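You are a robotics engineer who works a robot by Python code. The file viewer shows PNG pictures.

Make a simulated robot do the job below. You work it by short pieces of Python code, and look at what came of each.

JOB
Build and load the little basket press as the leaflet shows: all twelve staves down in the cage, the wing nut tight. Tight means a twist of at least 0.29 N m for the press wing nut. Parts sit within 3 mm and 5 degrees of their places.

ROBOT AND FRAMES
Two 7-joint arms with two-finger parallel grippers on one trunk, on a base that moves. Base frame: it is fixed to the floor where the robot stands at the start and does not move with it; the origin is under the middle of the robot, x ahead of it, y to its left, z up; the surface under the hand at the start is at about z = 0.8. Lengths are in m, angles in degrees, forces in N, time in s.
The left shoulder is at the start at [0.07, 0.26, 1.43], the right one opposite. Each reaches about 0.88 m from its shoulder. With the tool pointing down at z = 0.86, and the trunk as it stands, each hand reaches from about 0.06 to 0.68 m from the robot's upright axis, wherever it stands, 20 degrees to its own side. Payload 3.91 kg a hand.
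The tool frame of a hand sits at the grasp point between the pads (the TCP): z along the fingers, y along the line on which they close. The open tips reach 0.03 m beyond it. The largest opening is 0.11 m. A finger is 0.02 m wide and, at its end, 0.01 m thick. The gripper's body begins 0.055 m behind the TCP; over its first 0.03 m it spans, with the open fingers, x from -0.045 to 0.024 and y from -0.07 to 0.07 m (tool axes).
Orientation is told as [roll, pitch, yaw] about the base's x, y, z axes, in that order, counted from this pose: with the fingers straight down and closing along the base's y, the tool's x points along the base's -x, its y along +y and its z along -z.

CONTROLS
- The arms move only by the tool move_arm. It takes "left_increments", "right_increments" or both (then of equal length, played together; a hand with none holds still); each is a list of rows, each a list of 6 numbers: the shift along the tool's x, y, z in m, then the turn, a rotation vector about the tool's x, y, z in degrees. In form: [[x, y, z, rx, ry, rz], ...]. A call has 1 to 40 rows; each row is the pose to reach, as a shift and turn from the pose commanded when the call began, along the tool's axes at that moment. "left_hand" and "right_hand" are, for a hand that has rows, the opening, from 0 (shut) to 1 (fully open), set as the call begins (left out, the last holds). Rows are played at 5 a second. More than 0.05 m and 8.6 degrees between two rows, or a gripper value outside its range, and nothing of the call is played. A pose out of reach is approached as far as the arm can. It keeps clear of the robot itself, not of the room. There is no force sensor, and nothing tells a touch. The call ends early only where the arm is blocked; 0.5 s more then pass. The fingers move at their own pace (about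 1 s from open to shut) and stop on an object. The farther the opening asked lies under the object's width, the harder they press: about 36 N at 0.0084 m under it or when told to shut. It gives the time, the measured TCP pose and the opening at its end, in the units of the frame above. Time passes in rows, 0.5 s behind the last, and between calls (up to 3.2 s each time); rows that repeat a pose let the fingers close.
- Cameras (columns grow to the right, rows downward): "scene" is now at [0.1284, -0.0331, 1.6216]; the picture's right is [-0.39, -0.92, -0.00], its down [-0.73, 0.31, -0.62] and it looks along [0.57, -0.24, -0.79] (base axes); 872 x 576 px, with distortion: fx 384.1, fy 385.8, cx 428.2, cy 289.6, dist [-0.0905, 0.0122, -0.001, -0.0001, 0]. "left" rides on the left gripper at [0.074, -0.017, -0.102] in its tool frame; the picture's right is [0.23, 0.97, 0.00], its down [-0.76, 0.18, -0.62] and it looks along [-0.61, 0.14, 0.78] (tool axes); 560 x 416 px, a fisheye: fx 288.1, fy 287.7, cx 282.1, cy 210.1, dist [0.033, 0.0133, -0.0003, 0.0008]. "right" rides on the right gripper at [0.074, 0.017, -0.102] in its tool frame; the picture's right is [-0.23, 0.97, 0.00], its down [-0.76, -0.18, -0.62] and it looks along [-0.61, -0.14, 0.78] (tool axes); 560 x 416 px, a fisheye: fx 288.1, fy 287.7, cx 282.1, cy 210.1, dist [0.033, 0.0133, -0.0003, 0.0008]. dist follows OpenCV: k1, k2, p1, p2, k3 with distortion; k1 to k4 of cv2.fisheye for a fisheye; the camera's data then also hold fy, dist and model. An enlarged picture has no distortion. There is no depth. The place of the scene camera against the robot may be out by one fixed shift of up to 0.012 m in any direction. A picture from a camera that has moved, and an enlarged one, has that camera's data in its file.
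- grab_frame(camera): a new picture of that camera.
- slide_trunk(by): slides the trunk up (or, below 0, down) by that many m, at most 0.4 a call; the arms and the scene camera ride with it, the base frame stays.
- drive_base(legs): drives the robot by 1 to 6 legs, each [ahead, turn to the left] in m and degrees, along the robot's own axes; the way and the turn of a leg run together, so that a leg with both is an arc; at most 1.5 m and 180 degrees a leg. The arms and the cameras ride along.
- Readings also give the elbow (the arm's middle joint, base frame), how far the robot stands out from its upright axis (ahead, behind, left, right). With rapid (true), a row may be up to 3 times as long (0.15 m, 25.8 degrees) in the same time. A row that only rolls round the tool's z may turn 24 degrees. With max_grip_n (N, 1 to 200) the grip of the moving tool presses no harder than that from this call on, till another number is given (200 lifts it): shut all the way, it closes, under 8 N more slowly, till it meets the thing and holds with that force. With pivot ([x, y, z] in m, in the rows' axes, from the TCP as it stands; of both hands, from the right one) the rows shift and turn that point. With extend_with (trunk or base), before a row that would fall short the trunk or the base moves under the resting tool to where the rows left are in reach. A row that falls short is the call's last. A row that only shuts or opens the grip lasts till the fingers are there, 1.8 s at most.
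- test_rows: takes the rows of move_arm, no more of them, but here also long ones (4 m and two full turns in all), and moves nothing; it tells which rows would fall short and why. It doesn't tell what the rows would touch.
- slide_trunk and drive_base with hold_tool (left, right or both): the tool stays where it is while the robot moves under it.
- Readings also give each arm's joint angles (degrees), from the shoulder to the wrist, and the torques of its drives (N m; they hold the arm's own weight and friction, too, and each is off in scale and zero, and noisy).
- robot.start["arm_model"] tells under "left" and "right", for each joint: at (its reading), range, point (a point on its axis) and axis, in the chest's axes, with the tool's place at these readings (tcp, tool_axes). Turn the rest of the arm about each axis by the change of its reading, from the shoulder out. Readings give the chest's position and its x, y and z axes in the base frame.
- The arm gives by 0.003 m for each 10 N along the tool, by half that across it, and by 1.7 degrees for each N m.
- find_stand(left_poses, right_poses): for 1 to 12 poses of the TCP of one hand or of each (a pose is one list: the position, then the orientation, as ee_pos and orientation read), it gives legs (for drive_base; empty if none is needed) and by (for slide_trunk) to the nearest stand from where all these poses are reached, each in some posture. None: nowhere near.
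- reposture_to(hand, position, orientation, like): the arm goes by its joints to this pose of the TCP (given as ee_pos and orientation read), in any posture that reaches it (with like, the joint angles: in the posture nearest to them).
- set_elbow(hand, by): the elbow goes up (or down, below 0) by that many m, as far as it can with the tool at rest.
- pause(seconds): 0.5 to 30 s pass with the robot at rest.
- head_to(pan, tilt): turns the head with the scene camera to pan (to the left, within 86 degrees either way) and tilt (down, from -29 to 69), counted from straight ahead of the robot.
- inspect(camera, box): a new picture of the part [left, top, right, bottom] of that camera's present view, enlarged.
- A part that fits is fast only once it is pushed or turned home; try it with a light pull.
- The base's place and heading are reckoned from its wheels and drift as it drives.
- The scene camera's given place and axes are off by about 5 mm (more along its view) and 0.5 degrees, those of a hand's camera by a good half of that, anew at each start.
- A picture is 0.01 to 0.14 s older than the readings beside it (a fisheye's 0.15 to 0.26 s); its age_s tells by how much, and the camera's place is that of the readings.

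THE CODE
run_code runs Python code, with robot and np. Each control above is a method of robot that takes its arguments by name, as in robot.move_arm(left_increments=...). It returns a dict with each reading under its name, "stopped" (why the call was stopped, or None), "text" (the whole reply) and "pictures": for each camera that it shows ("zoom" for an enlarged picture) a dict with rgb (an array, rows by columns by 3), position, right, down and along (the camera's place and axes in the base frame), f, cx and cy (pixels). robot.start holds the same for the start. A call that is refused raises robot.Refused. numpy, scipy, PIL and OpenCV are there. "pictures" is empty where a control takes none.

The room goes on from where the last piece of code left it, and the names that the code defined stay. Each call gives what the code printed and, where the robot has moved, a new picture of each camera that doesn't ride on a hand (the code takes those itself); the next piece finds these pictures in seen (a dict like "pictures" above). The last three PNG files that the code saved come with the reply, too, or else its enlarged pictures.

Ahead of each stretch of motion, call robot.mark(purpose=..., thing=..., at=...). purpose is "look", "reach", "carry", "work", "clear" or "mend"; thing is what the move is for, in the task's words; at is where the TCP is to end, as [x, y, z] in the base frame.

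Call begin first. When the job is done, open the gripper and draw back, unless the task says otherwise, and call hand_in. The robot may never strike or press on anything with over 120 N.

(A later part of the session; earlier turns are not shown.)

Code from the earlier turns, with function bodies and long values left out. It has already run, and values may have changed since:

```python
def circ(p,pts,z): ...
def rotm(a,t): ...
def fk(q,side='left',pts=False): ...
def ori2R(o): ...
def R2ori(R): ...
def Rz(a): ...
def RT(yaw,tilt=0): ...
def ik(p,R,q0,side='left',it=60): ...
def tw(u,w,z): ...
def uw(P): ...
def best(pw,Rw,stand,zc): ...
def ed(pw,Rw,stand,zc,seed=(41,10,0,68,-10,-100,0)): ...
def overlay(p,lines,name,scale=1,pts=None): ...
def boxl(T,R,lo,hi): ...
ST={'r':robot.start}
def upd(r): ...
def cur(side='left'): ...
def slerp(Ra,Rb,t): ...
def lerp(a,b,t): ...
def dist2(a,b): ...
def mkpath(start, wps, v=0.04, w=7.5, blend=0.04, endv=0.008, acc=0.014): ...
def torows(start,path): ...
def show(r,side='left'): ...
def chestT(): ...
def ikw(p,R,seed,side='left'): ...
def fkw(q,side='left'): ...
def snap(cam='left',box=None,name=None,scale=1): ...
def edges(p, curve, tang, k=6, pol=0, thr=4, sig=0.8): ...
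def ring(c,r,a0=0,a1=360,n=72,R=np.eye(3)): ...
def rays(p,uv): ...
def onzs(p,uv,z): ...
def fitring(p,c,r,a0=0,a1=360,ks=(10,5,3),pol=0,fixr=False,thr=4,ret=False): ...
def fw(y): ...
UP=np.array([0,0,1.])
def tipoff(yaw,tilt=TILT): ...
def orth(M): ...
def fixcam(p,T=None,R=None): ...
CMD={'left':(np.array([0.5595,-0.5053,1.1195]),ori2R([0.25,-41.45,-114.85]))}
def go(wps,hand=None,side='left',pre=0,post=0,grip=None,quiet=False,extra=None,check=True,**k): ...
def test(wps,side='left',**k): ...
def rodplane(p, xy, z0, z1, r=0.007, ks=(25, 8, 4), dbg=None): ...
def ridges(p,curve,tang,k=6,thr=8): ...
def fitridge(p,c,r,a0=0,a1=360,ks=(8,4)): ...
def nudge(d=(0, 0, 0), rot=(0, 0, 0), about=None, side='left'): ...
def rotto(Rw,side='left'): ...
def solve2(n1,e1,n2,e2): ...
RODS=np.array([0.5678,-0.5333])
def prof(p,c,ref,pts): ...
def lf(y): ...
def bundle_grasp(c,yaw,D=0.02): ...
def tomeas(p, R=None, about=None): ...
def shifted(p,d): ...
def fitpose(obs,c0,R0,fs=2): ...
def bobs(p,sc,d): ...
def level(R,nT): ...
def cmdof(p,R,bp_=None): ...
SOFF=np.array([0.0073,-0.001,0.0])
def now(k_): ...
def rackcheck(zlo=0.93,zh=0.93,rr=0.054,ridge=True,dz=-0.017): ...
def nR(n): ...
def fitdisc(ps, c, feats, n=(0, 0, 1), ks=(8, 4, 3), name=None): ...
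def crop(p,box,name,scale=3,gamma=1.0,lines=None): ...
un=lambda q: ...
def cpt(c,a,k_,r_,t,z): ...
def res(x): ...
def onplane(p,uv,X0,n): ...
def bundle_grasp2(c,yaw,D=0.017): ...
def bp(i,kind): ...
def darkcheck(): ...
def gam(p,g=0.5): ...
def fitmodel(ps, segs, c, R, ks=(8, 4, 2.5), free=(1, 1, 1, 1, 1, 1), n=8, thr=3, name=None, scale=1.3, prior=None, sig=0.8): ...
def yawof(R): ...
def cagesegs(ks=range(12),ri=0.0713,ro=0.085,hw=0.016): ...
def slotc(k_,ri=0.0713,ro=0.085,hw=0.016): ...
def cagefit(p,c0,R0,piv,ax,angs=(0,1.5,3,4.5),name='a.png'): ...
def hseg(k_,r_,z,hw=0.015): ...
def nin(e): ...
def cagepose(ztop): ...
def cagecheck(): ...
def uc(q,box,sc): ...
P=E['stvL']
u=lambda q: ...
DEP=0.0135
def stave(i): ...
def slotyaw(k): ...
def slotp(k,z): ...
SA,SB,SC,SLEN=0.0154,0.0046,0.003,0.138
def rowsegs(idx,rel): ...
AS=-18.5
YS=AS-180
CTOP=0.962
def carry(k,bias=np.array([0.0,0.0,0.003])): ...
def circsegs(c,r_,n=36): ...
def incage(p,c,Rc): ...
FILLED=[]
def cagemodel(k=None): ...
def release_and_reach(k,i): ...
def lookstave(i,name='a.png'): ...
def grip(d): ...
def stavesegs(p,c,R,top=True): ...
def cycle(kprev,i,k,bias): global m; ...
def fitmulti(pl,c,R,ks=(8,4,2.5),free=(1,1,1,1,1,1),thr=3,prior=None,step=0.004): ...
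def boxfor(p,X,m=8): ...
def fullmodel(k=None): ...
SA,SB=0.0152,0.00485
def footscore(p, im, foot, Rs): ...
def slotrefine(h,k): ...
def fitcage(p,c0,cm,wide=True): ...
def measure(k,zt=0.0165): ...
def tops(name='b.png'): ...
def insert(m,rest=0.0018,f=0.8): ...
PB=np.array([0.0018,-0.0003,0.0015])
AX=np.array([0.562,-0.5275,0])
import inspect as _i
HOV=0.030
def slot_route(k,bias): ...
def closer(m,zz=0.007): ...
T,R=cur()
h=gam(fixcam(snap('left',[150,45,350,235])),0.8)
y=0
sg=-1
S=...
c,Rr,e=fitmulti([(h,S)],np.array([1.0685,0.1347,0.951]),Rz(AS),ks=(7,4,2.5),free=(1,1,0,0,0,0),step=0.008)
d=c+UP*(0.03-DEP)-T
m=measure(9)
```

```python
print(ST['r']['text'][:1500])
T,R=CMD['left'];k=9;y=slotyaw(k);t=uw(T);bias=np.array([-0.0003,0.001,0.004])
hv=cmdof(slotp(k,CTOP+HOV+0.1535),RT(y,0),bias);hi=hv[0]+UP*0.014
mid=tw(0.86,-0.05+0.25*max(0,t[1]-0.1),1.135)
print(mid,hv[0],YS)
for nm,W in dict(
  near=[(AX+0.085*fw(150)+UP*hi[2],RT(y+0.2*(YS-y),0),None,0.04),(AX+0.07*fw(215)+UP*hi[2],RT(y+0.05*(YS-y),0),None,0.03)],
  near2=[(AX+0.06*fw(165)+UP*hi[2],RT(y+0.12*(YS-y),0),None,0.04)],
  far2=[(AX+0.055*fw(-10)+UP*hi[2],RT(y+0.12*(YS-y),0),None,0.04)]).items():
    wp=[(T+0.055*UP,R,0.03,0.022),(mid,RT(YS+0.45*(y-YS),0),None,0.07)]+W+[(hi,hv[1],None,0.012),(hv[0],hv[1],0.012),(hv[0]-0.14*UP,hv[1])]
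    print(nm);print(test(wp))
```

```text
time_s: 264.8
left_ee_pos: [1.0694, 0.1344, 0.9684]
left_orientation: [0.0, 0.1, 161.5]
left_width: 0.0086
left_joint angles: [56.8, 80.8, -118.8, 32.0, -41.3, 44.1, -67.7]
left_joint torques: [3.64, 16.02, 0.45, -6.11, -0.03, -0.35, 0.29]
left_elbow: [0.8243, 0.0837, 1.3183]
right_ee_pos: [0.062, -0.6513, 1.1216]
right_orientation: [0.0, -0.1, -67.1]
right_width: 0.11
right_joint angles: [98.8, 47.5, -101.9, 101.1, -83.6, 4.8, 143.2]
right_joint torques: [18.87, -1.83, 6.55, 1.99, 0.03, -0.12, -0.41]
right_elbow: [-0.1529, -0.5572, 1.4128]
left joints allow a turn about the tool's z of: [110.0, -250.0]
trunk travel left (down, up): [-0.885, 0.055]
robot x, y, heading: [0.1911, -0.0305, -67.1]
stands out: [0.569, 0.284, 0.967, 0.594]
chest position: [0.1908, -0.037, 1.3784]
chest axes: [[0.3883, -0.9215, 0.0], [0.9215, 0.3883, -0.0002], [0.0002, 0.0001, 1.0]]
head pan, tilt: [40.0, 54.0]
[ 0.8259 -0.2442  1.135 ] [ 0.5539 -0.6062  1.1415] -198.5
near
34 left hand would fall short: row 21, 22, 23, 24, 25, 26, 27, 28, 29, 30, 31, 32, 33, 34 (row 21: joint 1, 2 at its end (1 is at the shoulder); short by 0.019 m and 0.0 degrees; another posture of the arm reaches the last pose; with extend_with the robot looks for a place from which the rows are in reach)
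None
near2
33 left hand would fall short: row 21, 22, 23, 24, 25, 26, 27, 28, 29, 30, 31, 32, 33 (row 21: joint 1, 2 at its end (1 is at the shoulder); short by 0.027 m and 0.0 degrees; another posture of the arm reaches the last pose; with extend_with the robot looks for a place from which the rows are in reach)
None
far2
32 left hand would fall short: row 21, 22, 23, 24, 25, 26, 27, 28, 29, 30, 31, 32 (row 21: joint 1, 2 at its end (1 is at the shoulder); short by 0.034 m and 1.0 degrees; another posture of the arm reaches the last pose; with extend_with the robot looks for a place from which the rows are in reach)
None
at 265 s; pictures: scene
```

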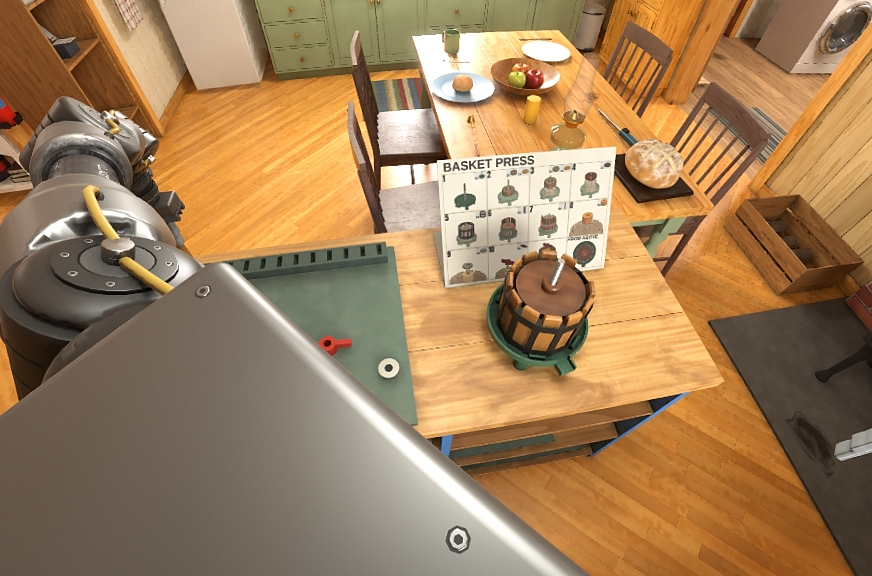

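```python
am=robot.start['arm_model']['left']
print([j['range'] for j in (am['joints'] if 'joints' in am else am)] if True else am)
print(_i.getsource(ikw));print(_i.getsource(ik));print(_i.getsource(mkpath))
wp=[(T+0.055*UP,R,0.03,0.022),(mid,RT(YS+0.45*(y-YS),0),None,0.07)]+slot_route(9,bias)
P=mkpath(CMD['left'],wp,v=0.042)
for i_,p_ in enumerate(P): print(i_+1,np.round(p_[0],3),np.round(R2ori(p_[1]),1))
```

```text
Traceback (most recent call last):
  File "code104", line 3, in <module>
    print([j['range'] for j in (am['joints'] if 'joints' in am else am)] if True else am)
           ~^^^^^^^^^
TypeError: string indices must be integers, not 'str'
at 265 s; pictures: none, as the robot has not moved
```

```python
print(am)
wp=[(T+0.055*UP,R,0.03,0.022),(mid,RT(YS+0.45*(y-YS),0),None,0.07)]+slot_route(9,bias)
P=mkpath(CMD['left'],wp,v=0.042)
for i_,p_ in enumerate(P): print(i_+1,np.round(p_[0],3),np.round(R2ori(p_[1]),1))
```

```text
{'at': [41.28, -10.29, -4.09, 68.09, -14.16, -110.71, 23.14], 'range': [[-66.0, 170.0], [-23.0, 147.0], [-147.0, 147.0], [2.0, 144.0], [-84.0, 84.0], [-115.0, 115.0], [-172.0, 172.0]], 'point': [[0.0697, 0.188, 0.0001], [0.0697, 0.2604, 0.0], [0.1434, 0.2401, -0.0839], [0.3384, 0.1906, -0.259], [0.5643, 0.1557, -0.2082], [0.6309, 0.1272, -0.1808], [0.631, 0.1272, -0.2358]], 'axis': [[0.0, -1.0, 0.0002], [0.7514, 0.0001, 0.6599], [-0.6493, 0.1787, 0.7393], [-0.1711, -0.9814, 0.087], [-0.3258, 0.1397, 0.9351], [-0.3934, -0.9194, 0.0003], [-0.0007, 0.0006, 1.0]], 'slides': [False, False, False, False, False, False, False], 'tcp': [0.6311, 0.1271, -0.3708], 'tool_axes': [[-1.0, 0.0003, -0.0007], [0.0003, 1.0, -0.0006], [0.0007, -0.0006, -1.0]]}
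1 [1.067 0.133 0.98 ] [  0.    0.2 161.9]
2 [1.066 0.132 1.008] [  0.    0.2 161.9]
3 [1.049 0.104 1.027] [  0.    0.2 162.2]
4 [1.027 0.071 1.037] [  0.    0.2 162.7]
5 [1.005 0.037 1.048] [  0.    0.2 163.2]
6 [0.984 0.003 1.058] [  0.    0.1 163.6]
7 [ 0.962 -0.031  1.069] [  0.    0.1 164.1]
8 [ 0.94  -0.065  1.079] [  0.    0.1 164.6]
9 [ 0.919 -0.099  1.09 ] [  0.    0.1 165. ]
10 [ 0.897 -0.133  1.1  ] [  0.    0.1 165.5]
11 [ 0.875 -0.167  1.111] [  0.   0. 166.]
12 [ 0.854 -0.201  1.121] [  0.    0.  166.4]
13 [ 0.832 -0.235  1.13 ] [  0.    0.  166.9]
14 [ 0.811 -0.27   1.135] [  0.    0.  167.5]
15 [ 0.79  -0.306  1.139] [  0.   0. 168.]
16 [ 0.77  -0.342  1.141] [  0.    0.  168.6]
17 [ 0.749 -0.378  1.143] [  0.    0.  169.2]
18 [ 0.728 -0.414  1.145] [  0.    0.  169.7]
19 [ 0.708 -0.45   1.148] [  0.    0.  170.3]
20 [ 0.687 -0.486  1.15 ] [  0.    0.  170.9]
21 [ 0.666 -0.522  1.152] [  0.    0.  171.5]
22 [ 0.644 -0.557  1.154] [  0.    0.  172.1]
23 [ 0.612 -0.583  1.155] [  0.    0.1 172.8]
24 [ 0.578 -0.598  1.156] [  0.1   0.1 173.6]
25 [ 0.556 -0.606  1.153] [  0.1   0.2 174.1]
26 [ 0.554 -0.606  1.142] [  0.1   0.2 174.2]
at 265 s; pictures: none, as the robot has not moved
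```

```python
def tst(wp,**k):
    s=CMD['left'];path=mkpath(s,wp,**k)
    if len(path)>40: path=[path[int(i)] for i in np.linspace(0,len(path)-1,40)]
    t=robot.test_rows(left_increments=torows(s,path))['text'];return 'OK' if 'every row is in reach' in t else t[:200]
for u_,w_,z_ in [(0.86,0.03,1.10),(0.86,0.03,1.06),(0.86,-0.05,1.10),(0.82,0.03,1.135),(0.78,0.03,1.10),(0.78,-0.05,1.10),(0.74,0.0,1.08),(0.90,0.0,1.10)]:
    mid=tw(u_,w_,z_)
    for v_ in (0.042,0.032):
        wp=[(T+0.055*UP,R,0.03,0.022),(mid,RT(YS+0.45*(y-YS),0),None,0.07)]+slot_route(9,bias)
        print(u_,w_,z_,v_,np.round(mid,3),tst(wp,v=v_))
```

```text
0.86 0.03 1.1 0.042 [ 0.821 -0.259  1.1  ] OK
0.86 0.03 1.1 0.032 [ 0.821 -0.259  1.1  ] OK
0.86 0.03 1.06 0.042 [ 0.821 -0.259  1.06 ] OK
0.86 0.03 1.06 0.032 [ 0.821 -0.259  1.06 ] OK
0.86 -0.05 1.1 0.042 [ 0.794 -0.334  1.1  ] OK
0.86 -0.05 1.1 0.032 [ 0.794 -0.334  1.1  ] OK
0.82 0.03 1.135 0.042 [ 0.783 -0.245  1.135] left hand would fall short: row 20, 21, 22, 23, 24, 25, 26 (row 20: joint 1, 2 at its end (1 is at the shoulder); short by 0.045 m and 1.0 degrees; another posture of the arm reaches the last pose; wi
0.82 0.03 1.135 0.032 [ 0.783 -0.245  1.135] left hand would fall short: row 25, 26, 27, 28, 29, 30, 31, 32, 33 (row 25: joint 1, 2 at its end (1 is at the shoulder); short by 0.02 m and 0.0 degrees; another posture of the arm reaches the last p
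0.78 0.03 1.1 0.042 [ 0.745 -0.232  1.1  ] OK
0.78 0.03 1.1 0.032 [ 0.745 -0.232  1.1  ] OK
0.78 -0.05 1.1 0.042 [ 0.719 -0.308  1.1  ] OK
0.78 -0.05 1.1 0.032 [ 0.719 -0.308  1.1  ] OK
0.74 0.0 1.08 0.042 [ 0.698 -0.247  1.08 ] OK
0.74 0.0 1.08 0.032 [ 0.698 -0.247  1.08 ] OK
0.9 0.0 1.1 0.042 [ 0.848 -0.3    1.1  ] OK
0.9 0.0 1.1 0.032 [ 0.848 -0.3    1.1  ] OK
at 265 s; pictures: scene
```

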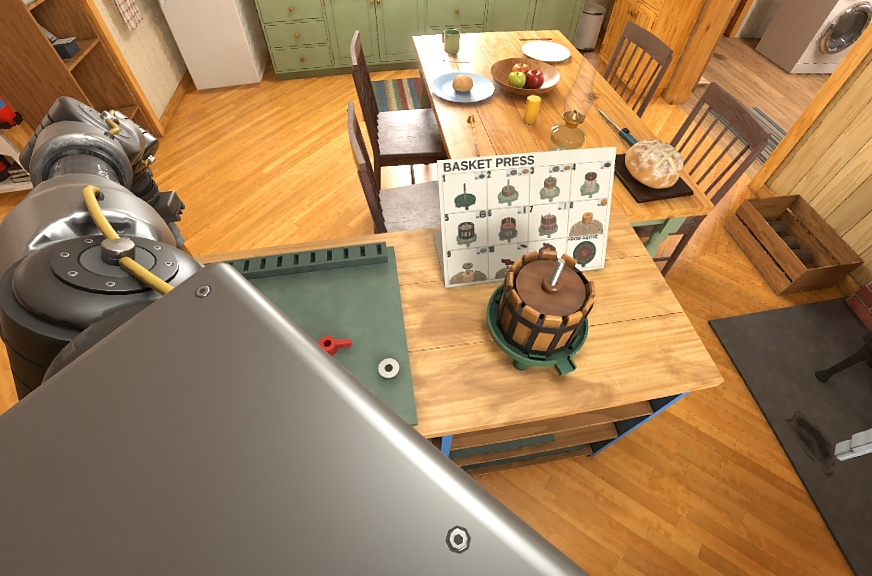

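```python
mid=tw(0.82,0.0,1.08)
wp=[(T+0.055*UP,R,0.03,0.022),(mid,RT(YS+0.45*(y-YS),0),None,0.07),(AX+0.15*fw(30)+UP*1.15,RT(YS+0.75*(y-YS),0),None,0.04)]+slot_route(9,bias)
s_=tst(wp+[(hv[0]-0.14*UP,hv[1])],v=0.042);print(s_)
if s_=='OK':
    robot.mark(purpose='carry',thing='stave',at=list(slotp(9,1.003)))
    go(wp,v=0.042);m=measure(9);print('shift',m['shift'],'rot',m['rot'])
```

```text
OK
t 270.6 stopped None pos [0.5545, -0.6066, 1.1449] ori [0.1, -0.1, 174.0] w 0.0086 q [102.3, -2.8, -122.8, 44.7, -74.2, 32.2, 19.7] tq [23.3, 0.75, 2.87, -4.4, 0.12, -0.16, 0.29] elb [0.5593, -0.3599, 1.4353] chest z 1.3747
   meas-cmd mm [ 0.6 -0.4  3.4] deg [ 0.01  0.31 -0.15]
  foot rad,tan,z mm [ 2.  -2.2 27.2] lean [0.07 0.45] yaw -0.1 foot in tool [-2.1 -0.4] score 224
  cage hand [ 0.5626 -0.5266  0.9632] -5.9 (104, 224, 0.44) slot refine [-1.2  0.2  0. ] 696
shift [0.0024 0.0018 0.    ] rot [-0.1126 -0.4394  0.0664]
at 271 s; pictures: scene, m.png
```

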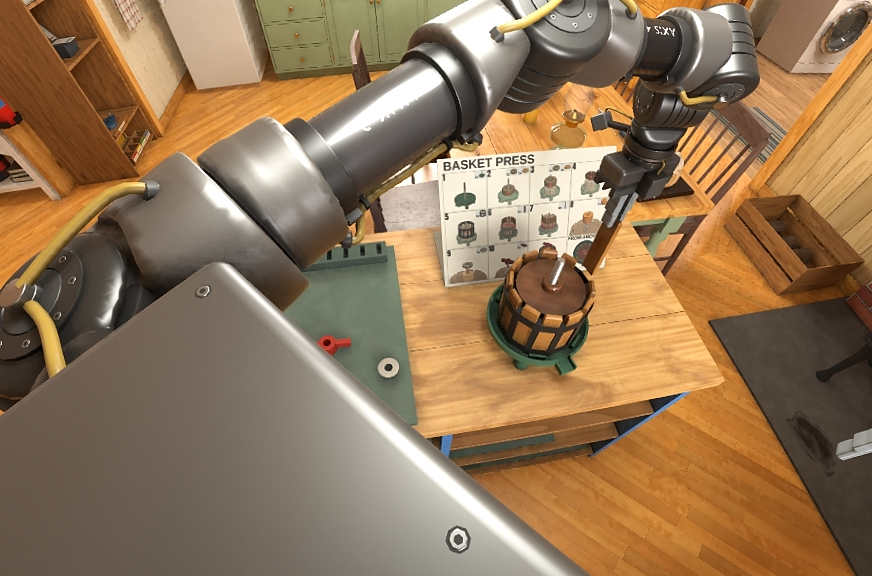

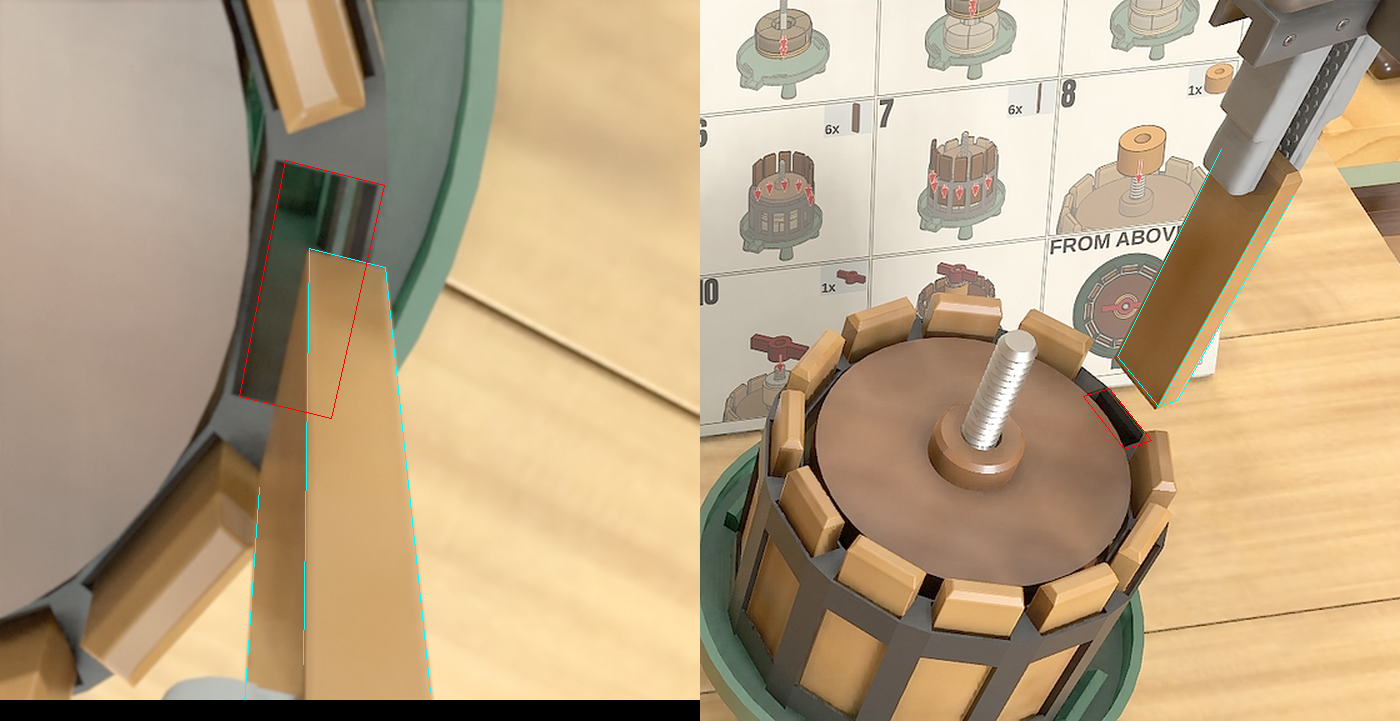

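```python
closer(m);m=measure(9);print('shift',m['shift'],'rot',m['rot'])
```

```text
t 271.7 stopped None pos [0.5573, -0.6031, 1.1237] ori [0.1, 0.4, 174.0] w 0.0086 q [100.4, -1.6, -121.6, 46.9, -72.8, 28.7, 21.2] tq [24.5, 1.45, 3.57, -4.02, -0.13, -0.48, 0.37] elb [0.5683, -0.3605, 1.4266] chest z 1.3747
   meas-cmd mm [2.  1.1 2.4] deg [ 0.05  0.16 -0.2 ]
  foot rad,tan,z mm [-0.5 -0.1  6. ] lean [ 0.07 -0.05] yaw 0.9 foot in tool [-2.1 -0.4] score 178
  cage hand [ 0.5658 -0.5258  0.9632] -6.9 (105, 224, 0.43) slot refine [-0.6  1.6  0. ] 417
shift [ 0.     -0.0005  0.    ] rot [-0.0604  0.0579 -0.8   ]
at 272 s; pictures: scene, m.png
```

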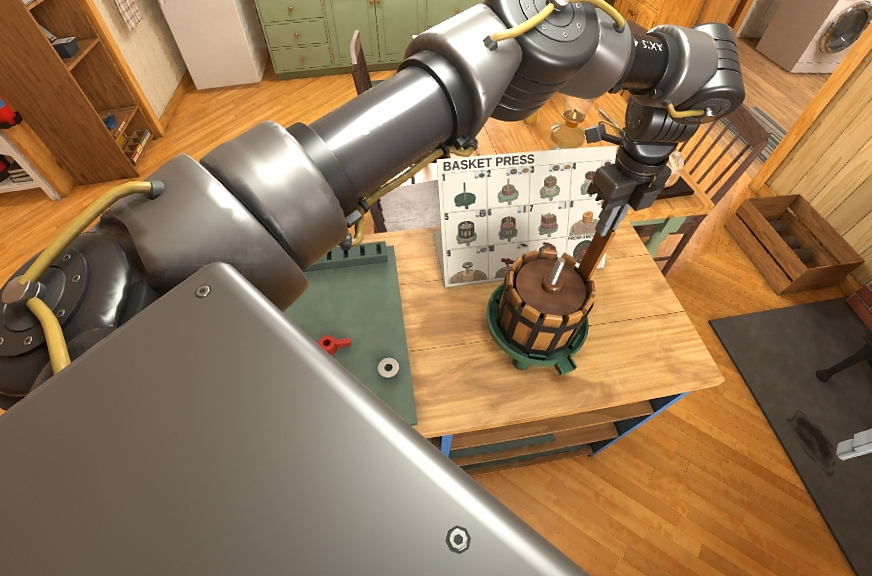

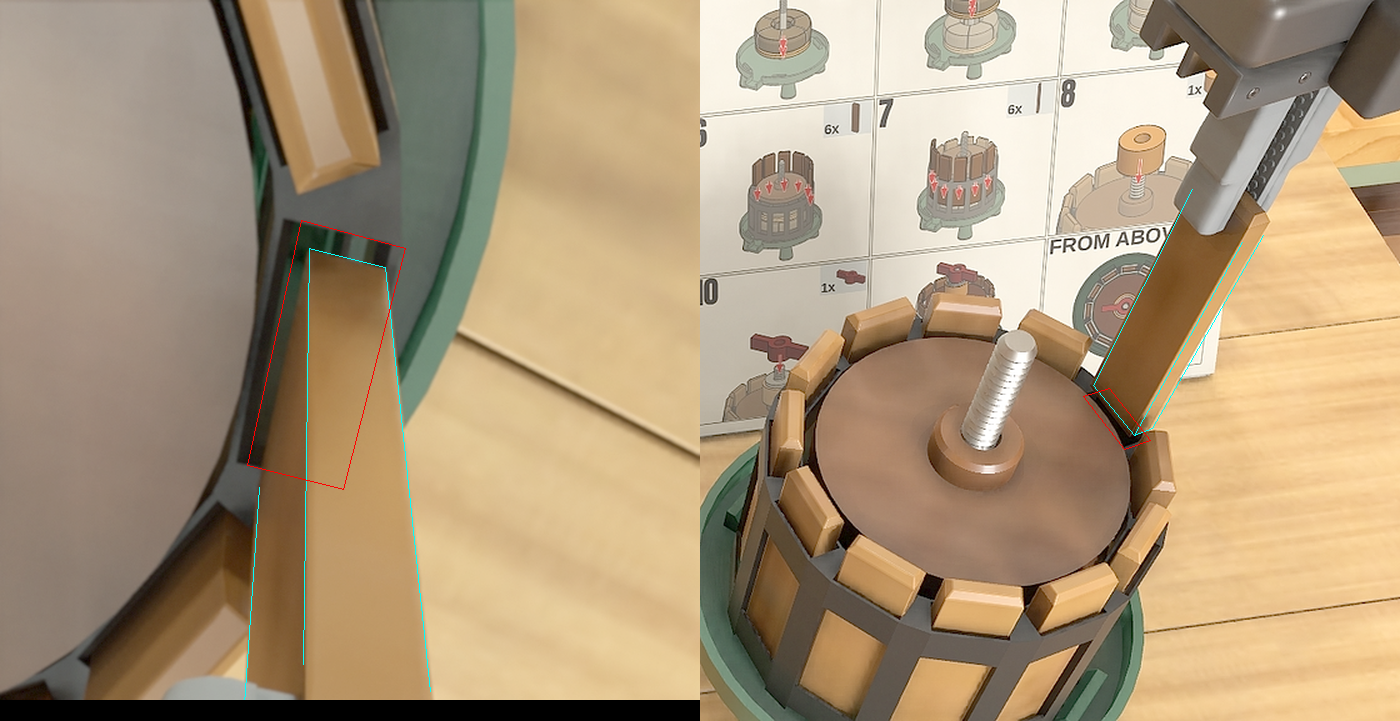

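```python
m['shift']=np.array([0.0001,0.0013,0]);m['rot']=np.zeros(3)
insert(m)
FILLED.append(9);tops('t.png');FILLED.pop()
snap('left',None,'l.png')
```

```text
t 273.7 stopped None pos [0.5566, -0.6021, 1.007] ori [0.3, 0.5, 174.2] w 0.0086 q [87.9, -4.3, -125.2, 38.2, -64.8, 24.8, 20.3] tq [21.68, -1.07, 3.0, -2.29, -0.25, 0.31, 0.24] elb [0.552, -0.3689, 1.3418] chest z 1.3738
   meas-cmd mm [1.2 0.8 3.9] deg [-0.16  0.08 -0.01]
cage (head camera) [ 0.5603 -0.526   0.9664] -6.8 (118, 192, 0.21)
at 274 s; pictures: scene, t.png, l.png
```

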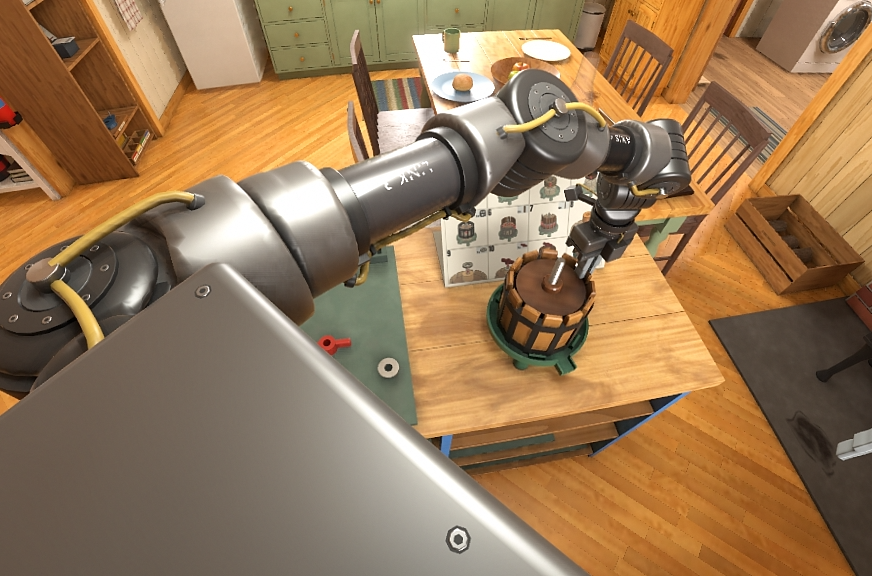

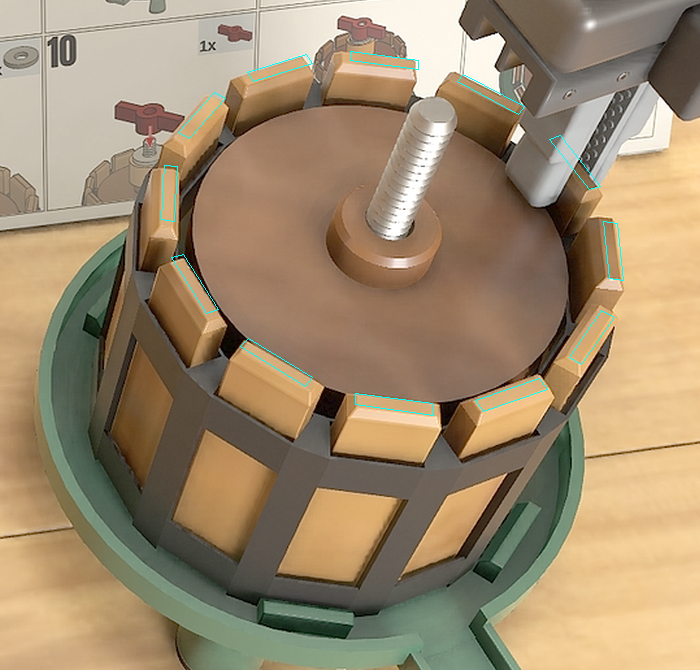

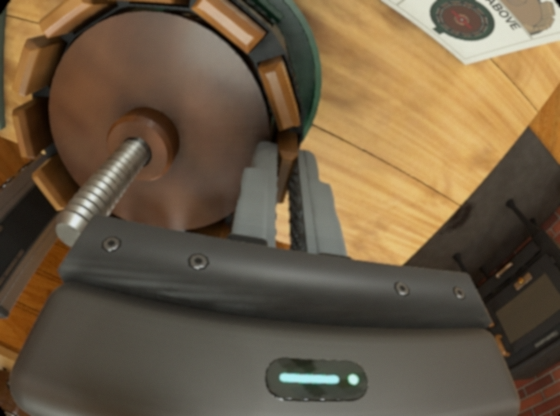

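```python
release_and_reach(9,None)
T,R=CMD['left'];SP=np.array([0.776,0.020,0.838]);YP=-165
g=cmdof(SP+UP*0.008,RT(YP,0),PB)
robot.mark(purpose='reach',thing='spacer',at=list(SP+UP*0.008))
wp=[(T+0.105*UP,R,0.03,0.03),(np.array([0.70,-0.33,1.07]),RT(-176,0),None,0.08),(g[0]+0.10*UP,g[1],None,0.04),(g[0]+0.045*UP,g[1],0.02)]
print(tst(wp+[(g[0],g[1])],v=0.042))
go(wp,hand=0.72,v=0.042)
tops('t.png');snap('left',None,'l.png',1.5);
```

```text
OK
t 279.4 stopped None pos [0.7771, 0.0208, 0.8935] ori [-0.2, -0.2, -164.8] w 0.0798 q [72.2, 93.1, -133.1, 112.8, -31.1, -18.7, 1.0] tq [1.25, 7.3, 2.63, 1.01, -0.06, -0.43, 0.34] elb [0.8036, 0.1528, 1.3559] chest z 1.3769
   meas-cmd mm [2.9 0.5 4. ] deg [ 0.24  0.45 -0.15]
cage (head camera) [ 0.5603 -0.5257  0.9666] -6.5 (132, 192, 0.18)
at 279 s; pictures: scene, t.png, l.png
```

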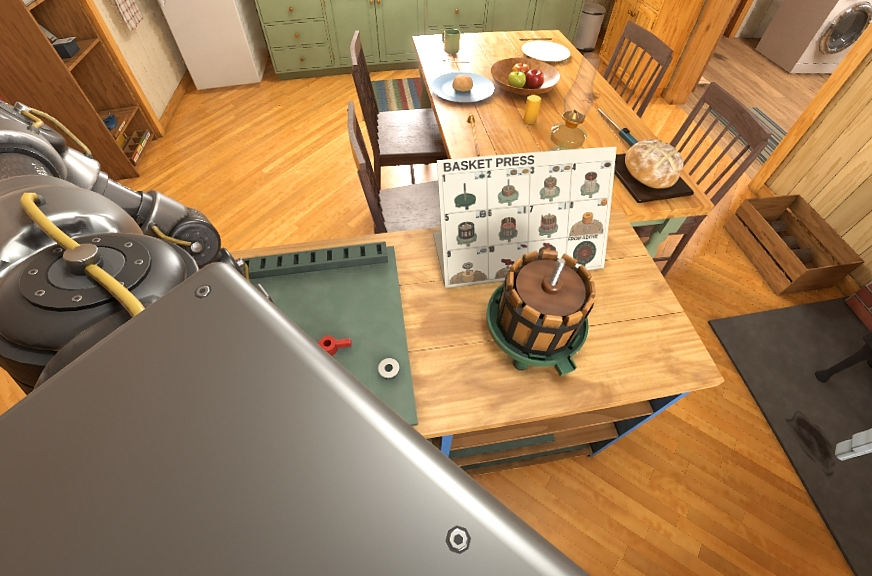

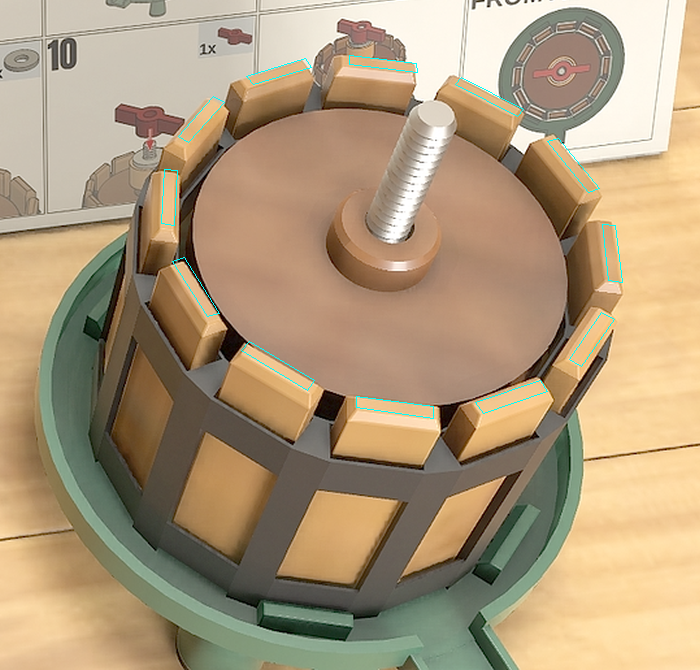

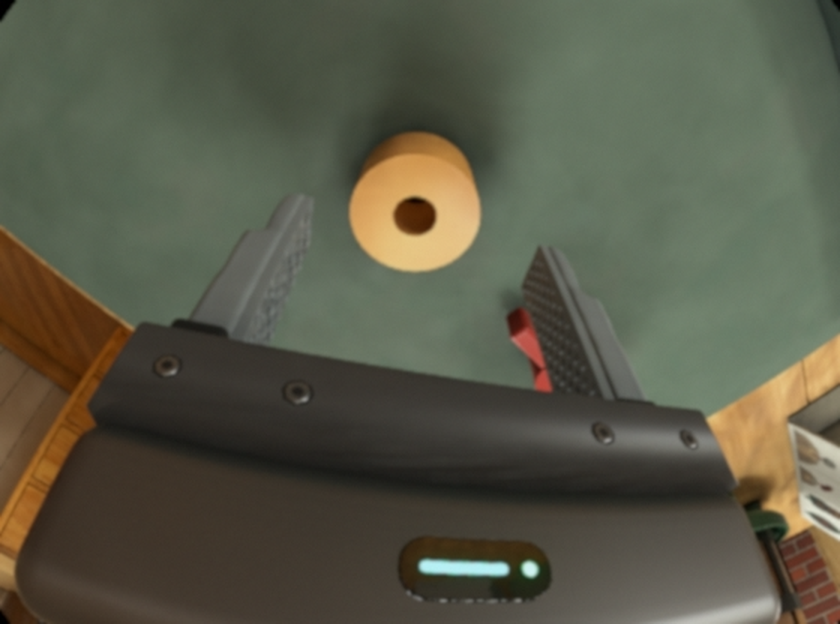

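```python
h=fixcam(snap('left',[215,75,340,200]));T,R=cur()
for z in (0.838,0.841):
    print(z,fitring(h,[0.776,0.02,z],0.026,ks=(30,12,5,3)),fitring(h,[0.776,0.02,z],0.00875,ks=(30,12,5,3)))
c,r_,e=fitring(h,[0.776,0.02,0.84],0.026,ks=(30,12,5,3))
overlay(h,[(ring(c,r_)[0],'red'),(ring(c,0.00875)[0],'red'),(ring(c-0.03*UP,r_)[0],'cyan')],'a.png',1.3)
print(T,R.T@(c-T))
```

```text
0.838 (array([0.7756, 0.0237, 0.838 ]), np.float64(0.02617), 'n=70/70 rms=0.03mm') (array([0.7756, 0.0237, 0.838 ]), np.float64(0.00878), 'n=72/72 rms=0.02mm')
0.841 (array([0.7769, 0.0243, 0.841 ]), np.float64(0.02567), 'n=70/70 rms=0.03mm') (array([0.7769, 0.0243, 0.841 ]), np.float64(0.00861), 'n=72/72 rms=0.02mm')
[0.7771 0.0208 0.8935] [ 0.0004 -0.0032  0.0535]
at 279 s; pictures: a.png
```

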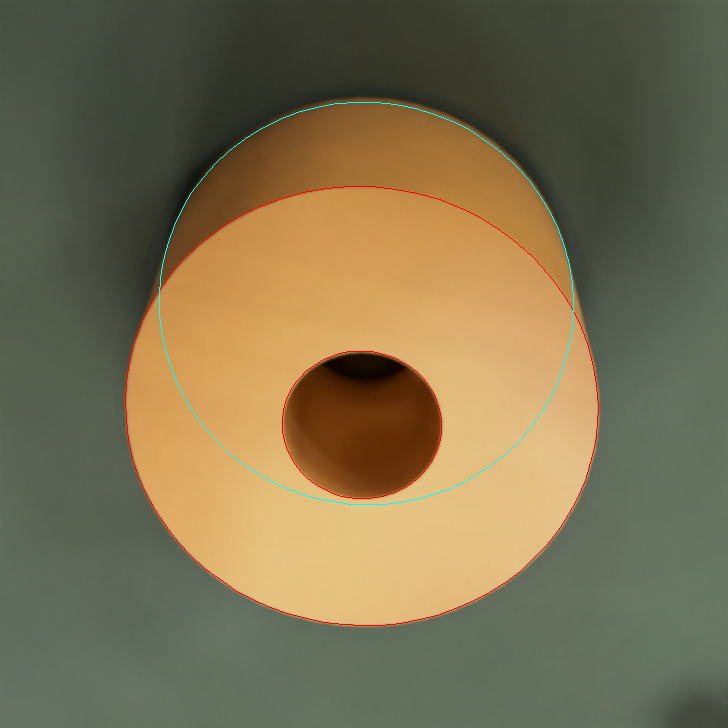

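```python
SP=np.array([0.776,0.0239,0.839])
g=tomeas(SP+UP*0.010,RT(YP,0))
go([(g[0]+UP*0.02,g[1],0.018,0.01),(g[0],g[1],0.014)],endv=0.005)
go([],hand=0,post=1)
print('w',ST['r']['left_width']);assert 0.045<ST['r']['left_width']<0.056
T,R=CMD['left'];YR=-140
RODXY=np.array([0.562,-0.5265,0])
robot.mark(purpose='carry',thing='spacer',at=[0.562,-0.5265,1.028])
hv=cmdof(RODXY+UP*(1.047+0.035+0.041),RT(YR,0),np.array([0.0015,0.001,0.0035]))
wp=[(T+0.07*UP,R,0.03,0.04),(np.array([0.66,-0.30,1.09]),RT(-150,0),None,0.08),(hv[0]+UP*0.004+np.array([0.025,0.06,0]),hv[1],None,0.03),(hv[0],hv[1],0.02)]
print(tst(wp+[(hv[0]-0.1*UP,hv[1])],v=0.042))
go(wp,v=0.042)
snap('left',None,'l.png',1.5);snap('scene',[490,185,640,345],'s.png');
```

```text
t 280.6 stopped None pos [0.7751, 0.0255, 0.8487] ori [0.2, 0.2, -164.7] w 0.0798 q [64.4, 85.7, -136.6, 107.2, -18.6, -18.4, 1.7] tq [1.8, 8.93, 1.22, 0.27, 0.04, -0.39, 0.3] elb [0.8186, 0.1148, 1.3296] chest z 1.3732
   meas-cmd mm [2.  2.1 3.7] deg [0.1  0.2  0.15]
t 282.1 stopped None pos [0.7749, 0.0255, 0.849] ori [0.3, 0.1, -165.4] w 0.0498 q [64.3, 85.8, -136.5, 107.3, -18.6, -18.5, 1.3] tq [2.01, 8.6, 1.47, 0.53, 0.02, -0.35, 0.28] elb [0.8185, 0.1131, 1.3294] chest z 1.3732
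   meas-cmd mm [1.8 2.1 4. ] deg [-0.02  0.27 -0.55]
w 0.0498
OK
t 286.6 stopped None pos [0.56, -0.5265, 1.1243] ori [-0.1, -0.2, -139.9] w 0.0498 q [104.8, 13.3, -116.3, 80.0, -69.7, 18.2, 83.8] tq [21.66, 1.21, 6.27, -3.39, 0.08, -0.38, 0.3] elb [0.656, -0.3124, 1.4528] chest z 1.372
   meas-cmd mm [-0.5  1.   4.8] deg [ 0.05  0.42 -0.25]
at 287 s; pictures: scene, l.png, s.png
```

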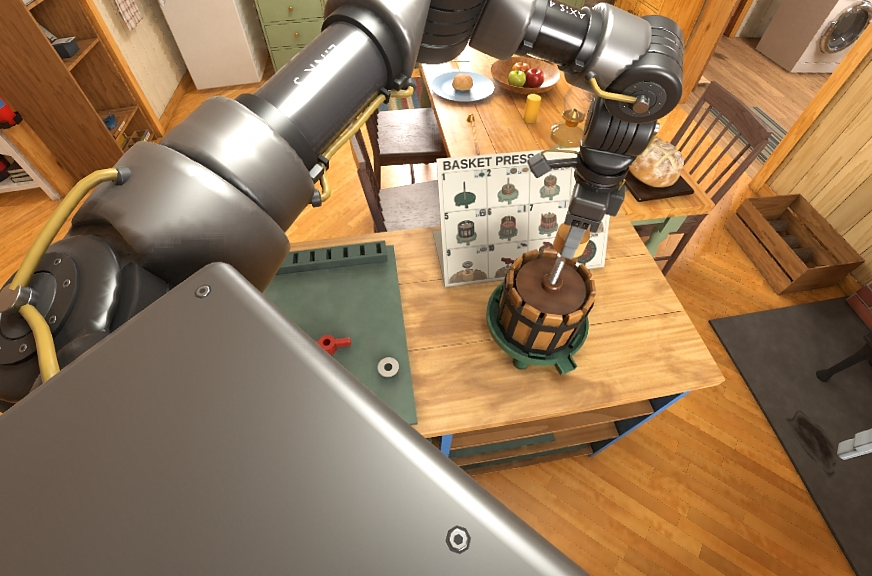

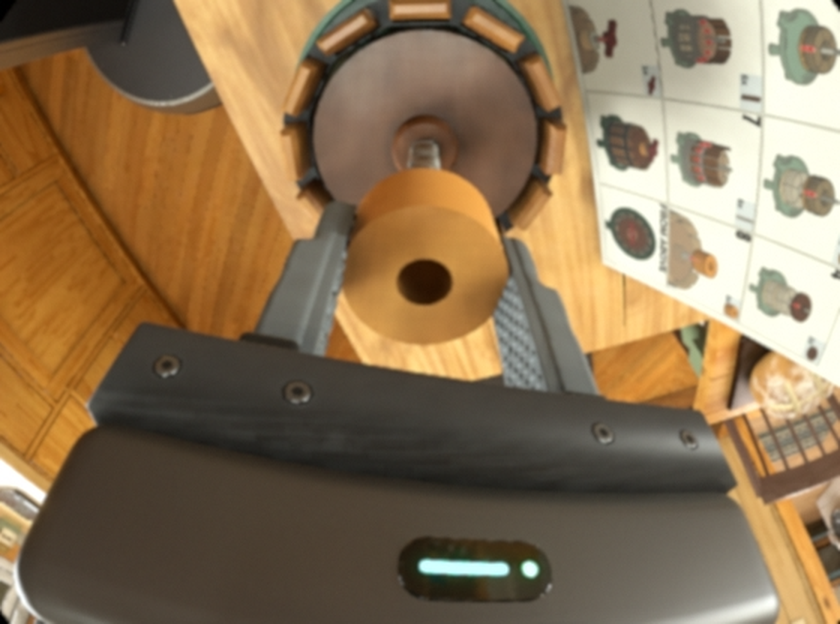

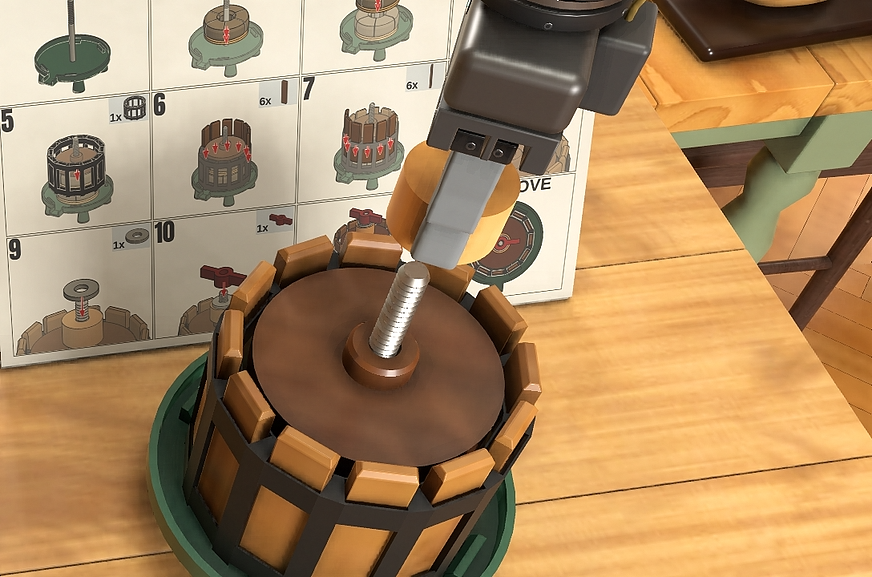

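```python
def meas_sp(zr=(0.990,1.008)):
    T,R=cur();h=gam(fixcam(snap('left',[215,65,350,240])),0.8)
    c,n,e=fitdisc([h],T+R@[0,0,0.010],[(0.026,0,'edge',0,360),(0.00875,0,'edge',0,360)],ks=(20,8,4,3))
    print('spacer in tool',np.round(R.T@(c-T)*1000,2),'tilt',np.round(np.degrees(n[:2]),2),e)
    nh,xy,rr,ln=rodplane(h,RODXY,zr[0],zr[1],0.0075,ks=(14,6,3))
    eh=nh@(xy-c[:2]);print('hand: n',nh,'rod-spacer',round(eh*1000,2),'r',rr,ln)
    hub=fitring(h,np.r_[xy,0.971],0.019,-40,120,fixr=False);print('hub',hub)
    overlay(h,[(ring(c,0.026)[0],'red'),(ring(c,0.00875)[0],'red'),(ring(c-0.031*UP,0.026)[0],'cyan')]+[(np.array([np.r_[xy+s*rr*nh,z] for z in zr]),'lime') for s in (1,-1)],'a.png',1.2)
    v=shifted(snap('scene',[535,205,605,295]),SOFF)
    n1,x1,r1,l1=rodplane(v,RODS,0.995,1.035,0.0078,ks=(25,8,4))
    n2,x2,r2,l2=rodplane(v,x1,c[2]-0.026,c[2]-0.003,0.026,ks=(25,8,4))
    es=n1@(x1-x2);print('scene: n',n1,'rod-spacer',round(es*1000,2),r1,l1,r2,l2)
    overlay(v,[(np.array([np.r_[x1+s*r1*n1,z] for z in (0.995,1.035)]),'lime') for s in (1,-1)]+[(np.array([np.r_[x2+s*r2*n2,z] for z in (c[2]-0.026,c[2]-0.003)]),'red') for s in (1,-1)],'b.png',1.2)
    d=solve2(nh,eh,n1,es);print('shift',np.round(d*1000,2),'rod at',c[:2]+d);return c,n,d
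c,n,d=meas_sp()
```

```text
spacer in tool [0.22 0.66 8.41] tilt [ 0.62 -0.28] in=120/121 med=0.19px
hand: n [ 0.8008 -0.599 ] rod-spacer -0.34 r 0.00801 [-0.14  0.15]
hub (array([ 0.5616, -0.5263,  0.971 ]), np.float64(0.01908), 'n=63/63 rms=0.05mm')
scene: n [0.8218 0.5698] rod-spacer 2.92 0.00726 [-0.04 -0.17] 0.02649 [0.07 0.79]
shift [1.64 2.76] rod at [ 0.5622 -0.5241]
at 287 s; pictures: a.png, b.png
```

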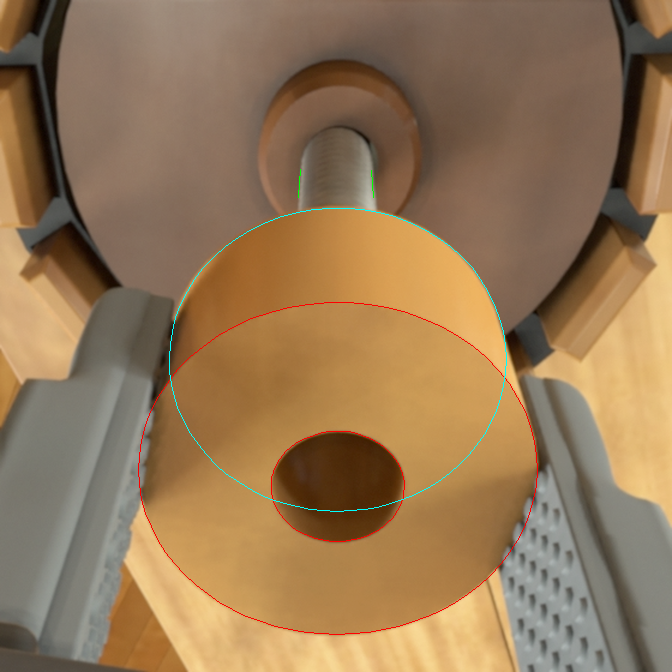

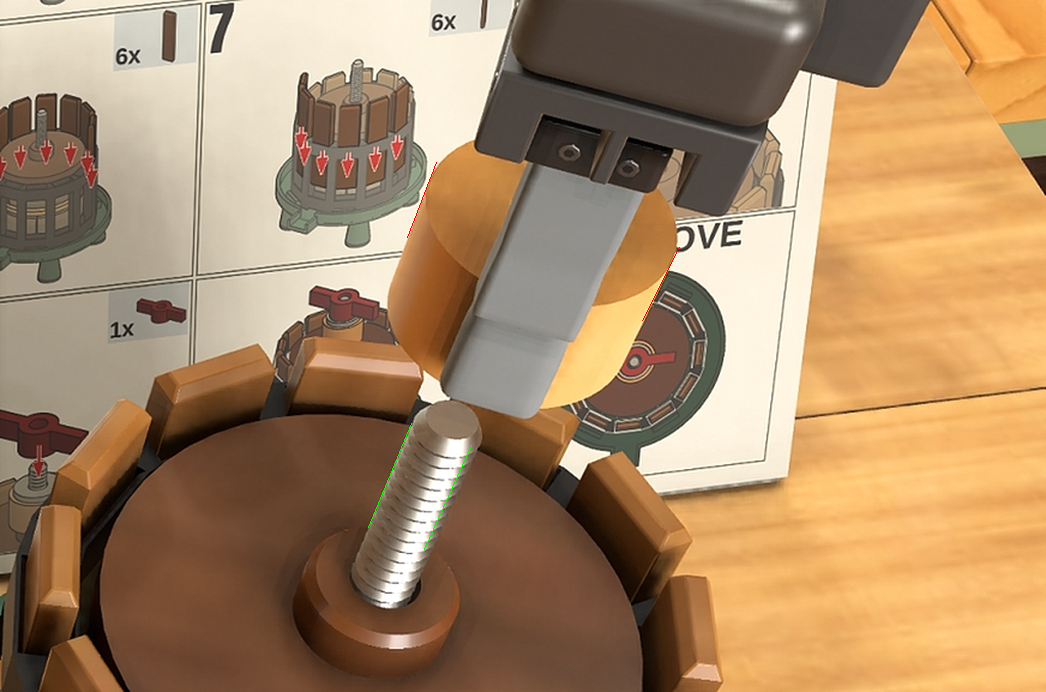

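```python
d=solve2([0.8008,-0.599],-0.0003,[0.8218,0.5698],0.0021)
a=nudge(np.r_[d,0],(0,0,0));go([(a[0]-0.012*UP,a[1],0.012,0.008),(a[0]-0.033*UP,a[1],0.012)],endv=0.005)
def scene_lat(zc,zs,rs,name='b.png',zr=(0.993,1.02)):
    v=shifted(snap('scene',[535,225,605,300]),SOFF+[0,0,0.008])
    n1,x1,r1,l1=rodplane(v,RODS,zr[0],zr[1],0.008,ks=(12,5,3))
    n2,x2,r2,l2=rodplane(v,x1,zs[0],zs[1],rs,ks=(20,8,4))
    es=n1@(x1-x2);print('scene: n',n1,'rod-part',round(es*1000,2),'left-edge based',round((es+r1-0.008)*1000,2),r1,l1,r2,l2,x1)
    overlay(v,[(np.array([np.r_[x1+s*r1*n1,z] for z in zr]),'lime') for s in (1,-1)]+[(np.array([np.r_[x2+s*r2*n2,z] for z in zs]),'red') for s in (1,-1)],name,1.2)
    return v
T,R=cur();v=scene_lat(0,(T[2]-0.036,T[2]-0.012),0.026)
h=gam(fixcam(snap('left',[215,65,350,240])),0.8)
c,n,e=fitdisc([h],T+R@[0,0,0.0084],[(0.026,0,'edge',0,360),(0.00875,0,'edge',0,360)],ks=(8,4,3));print(c,np.round(R.T@(c-T)*1000,2))
hub=fitring(h,[0.5616,-0.5263,0.971],0.019,-20,100,fixr=True);print('hub',hub, 'hub-spacer',np.round((hub[0]-c)*1000,2))
overlay(h,[(ring(c,0.026)[0],'red'),(ring(hub[0],0.019)[0],'lime')],'a.png',1.2)
```

```text
t 287.7 stopped None pos [0.5628, -0.5257, 1.0893] ori [-0.1, -0.2, -139.9] w 0.0497 q [101.2, 13.4, -116.9, 79.3, -67.8, 15.2, 83.6] tq [22.45, 1.27, 5.93, -2.96, -0.01, -0.34, 0.19] elb [0.6586, -0.316, 1.4282] chest z 1.372
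   meas-cmd mm [ 1.2 -0.2  2.8] deg [ 0.05  0.42 -0.25]
scene: n [0.8177 0.5756] rod-part 1.16 left-edge based 0.93 0.00777 [-0.73  0.88] 0.02631 [-0.27  1.79] [ 0.5673 -0.5337]
[ 0.5634 -0.526   1.0809] [0.25 0.65 8.36]
hub (array([ 0.5631, -0.5268,  0.971 ]), 0.019, 'n=63/63 rms=0.07mm') hub-spacer [  -0.31   -0.77 -109.94]
at 288 s; pictures: scene, b.png, a.png
```

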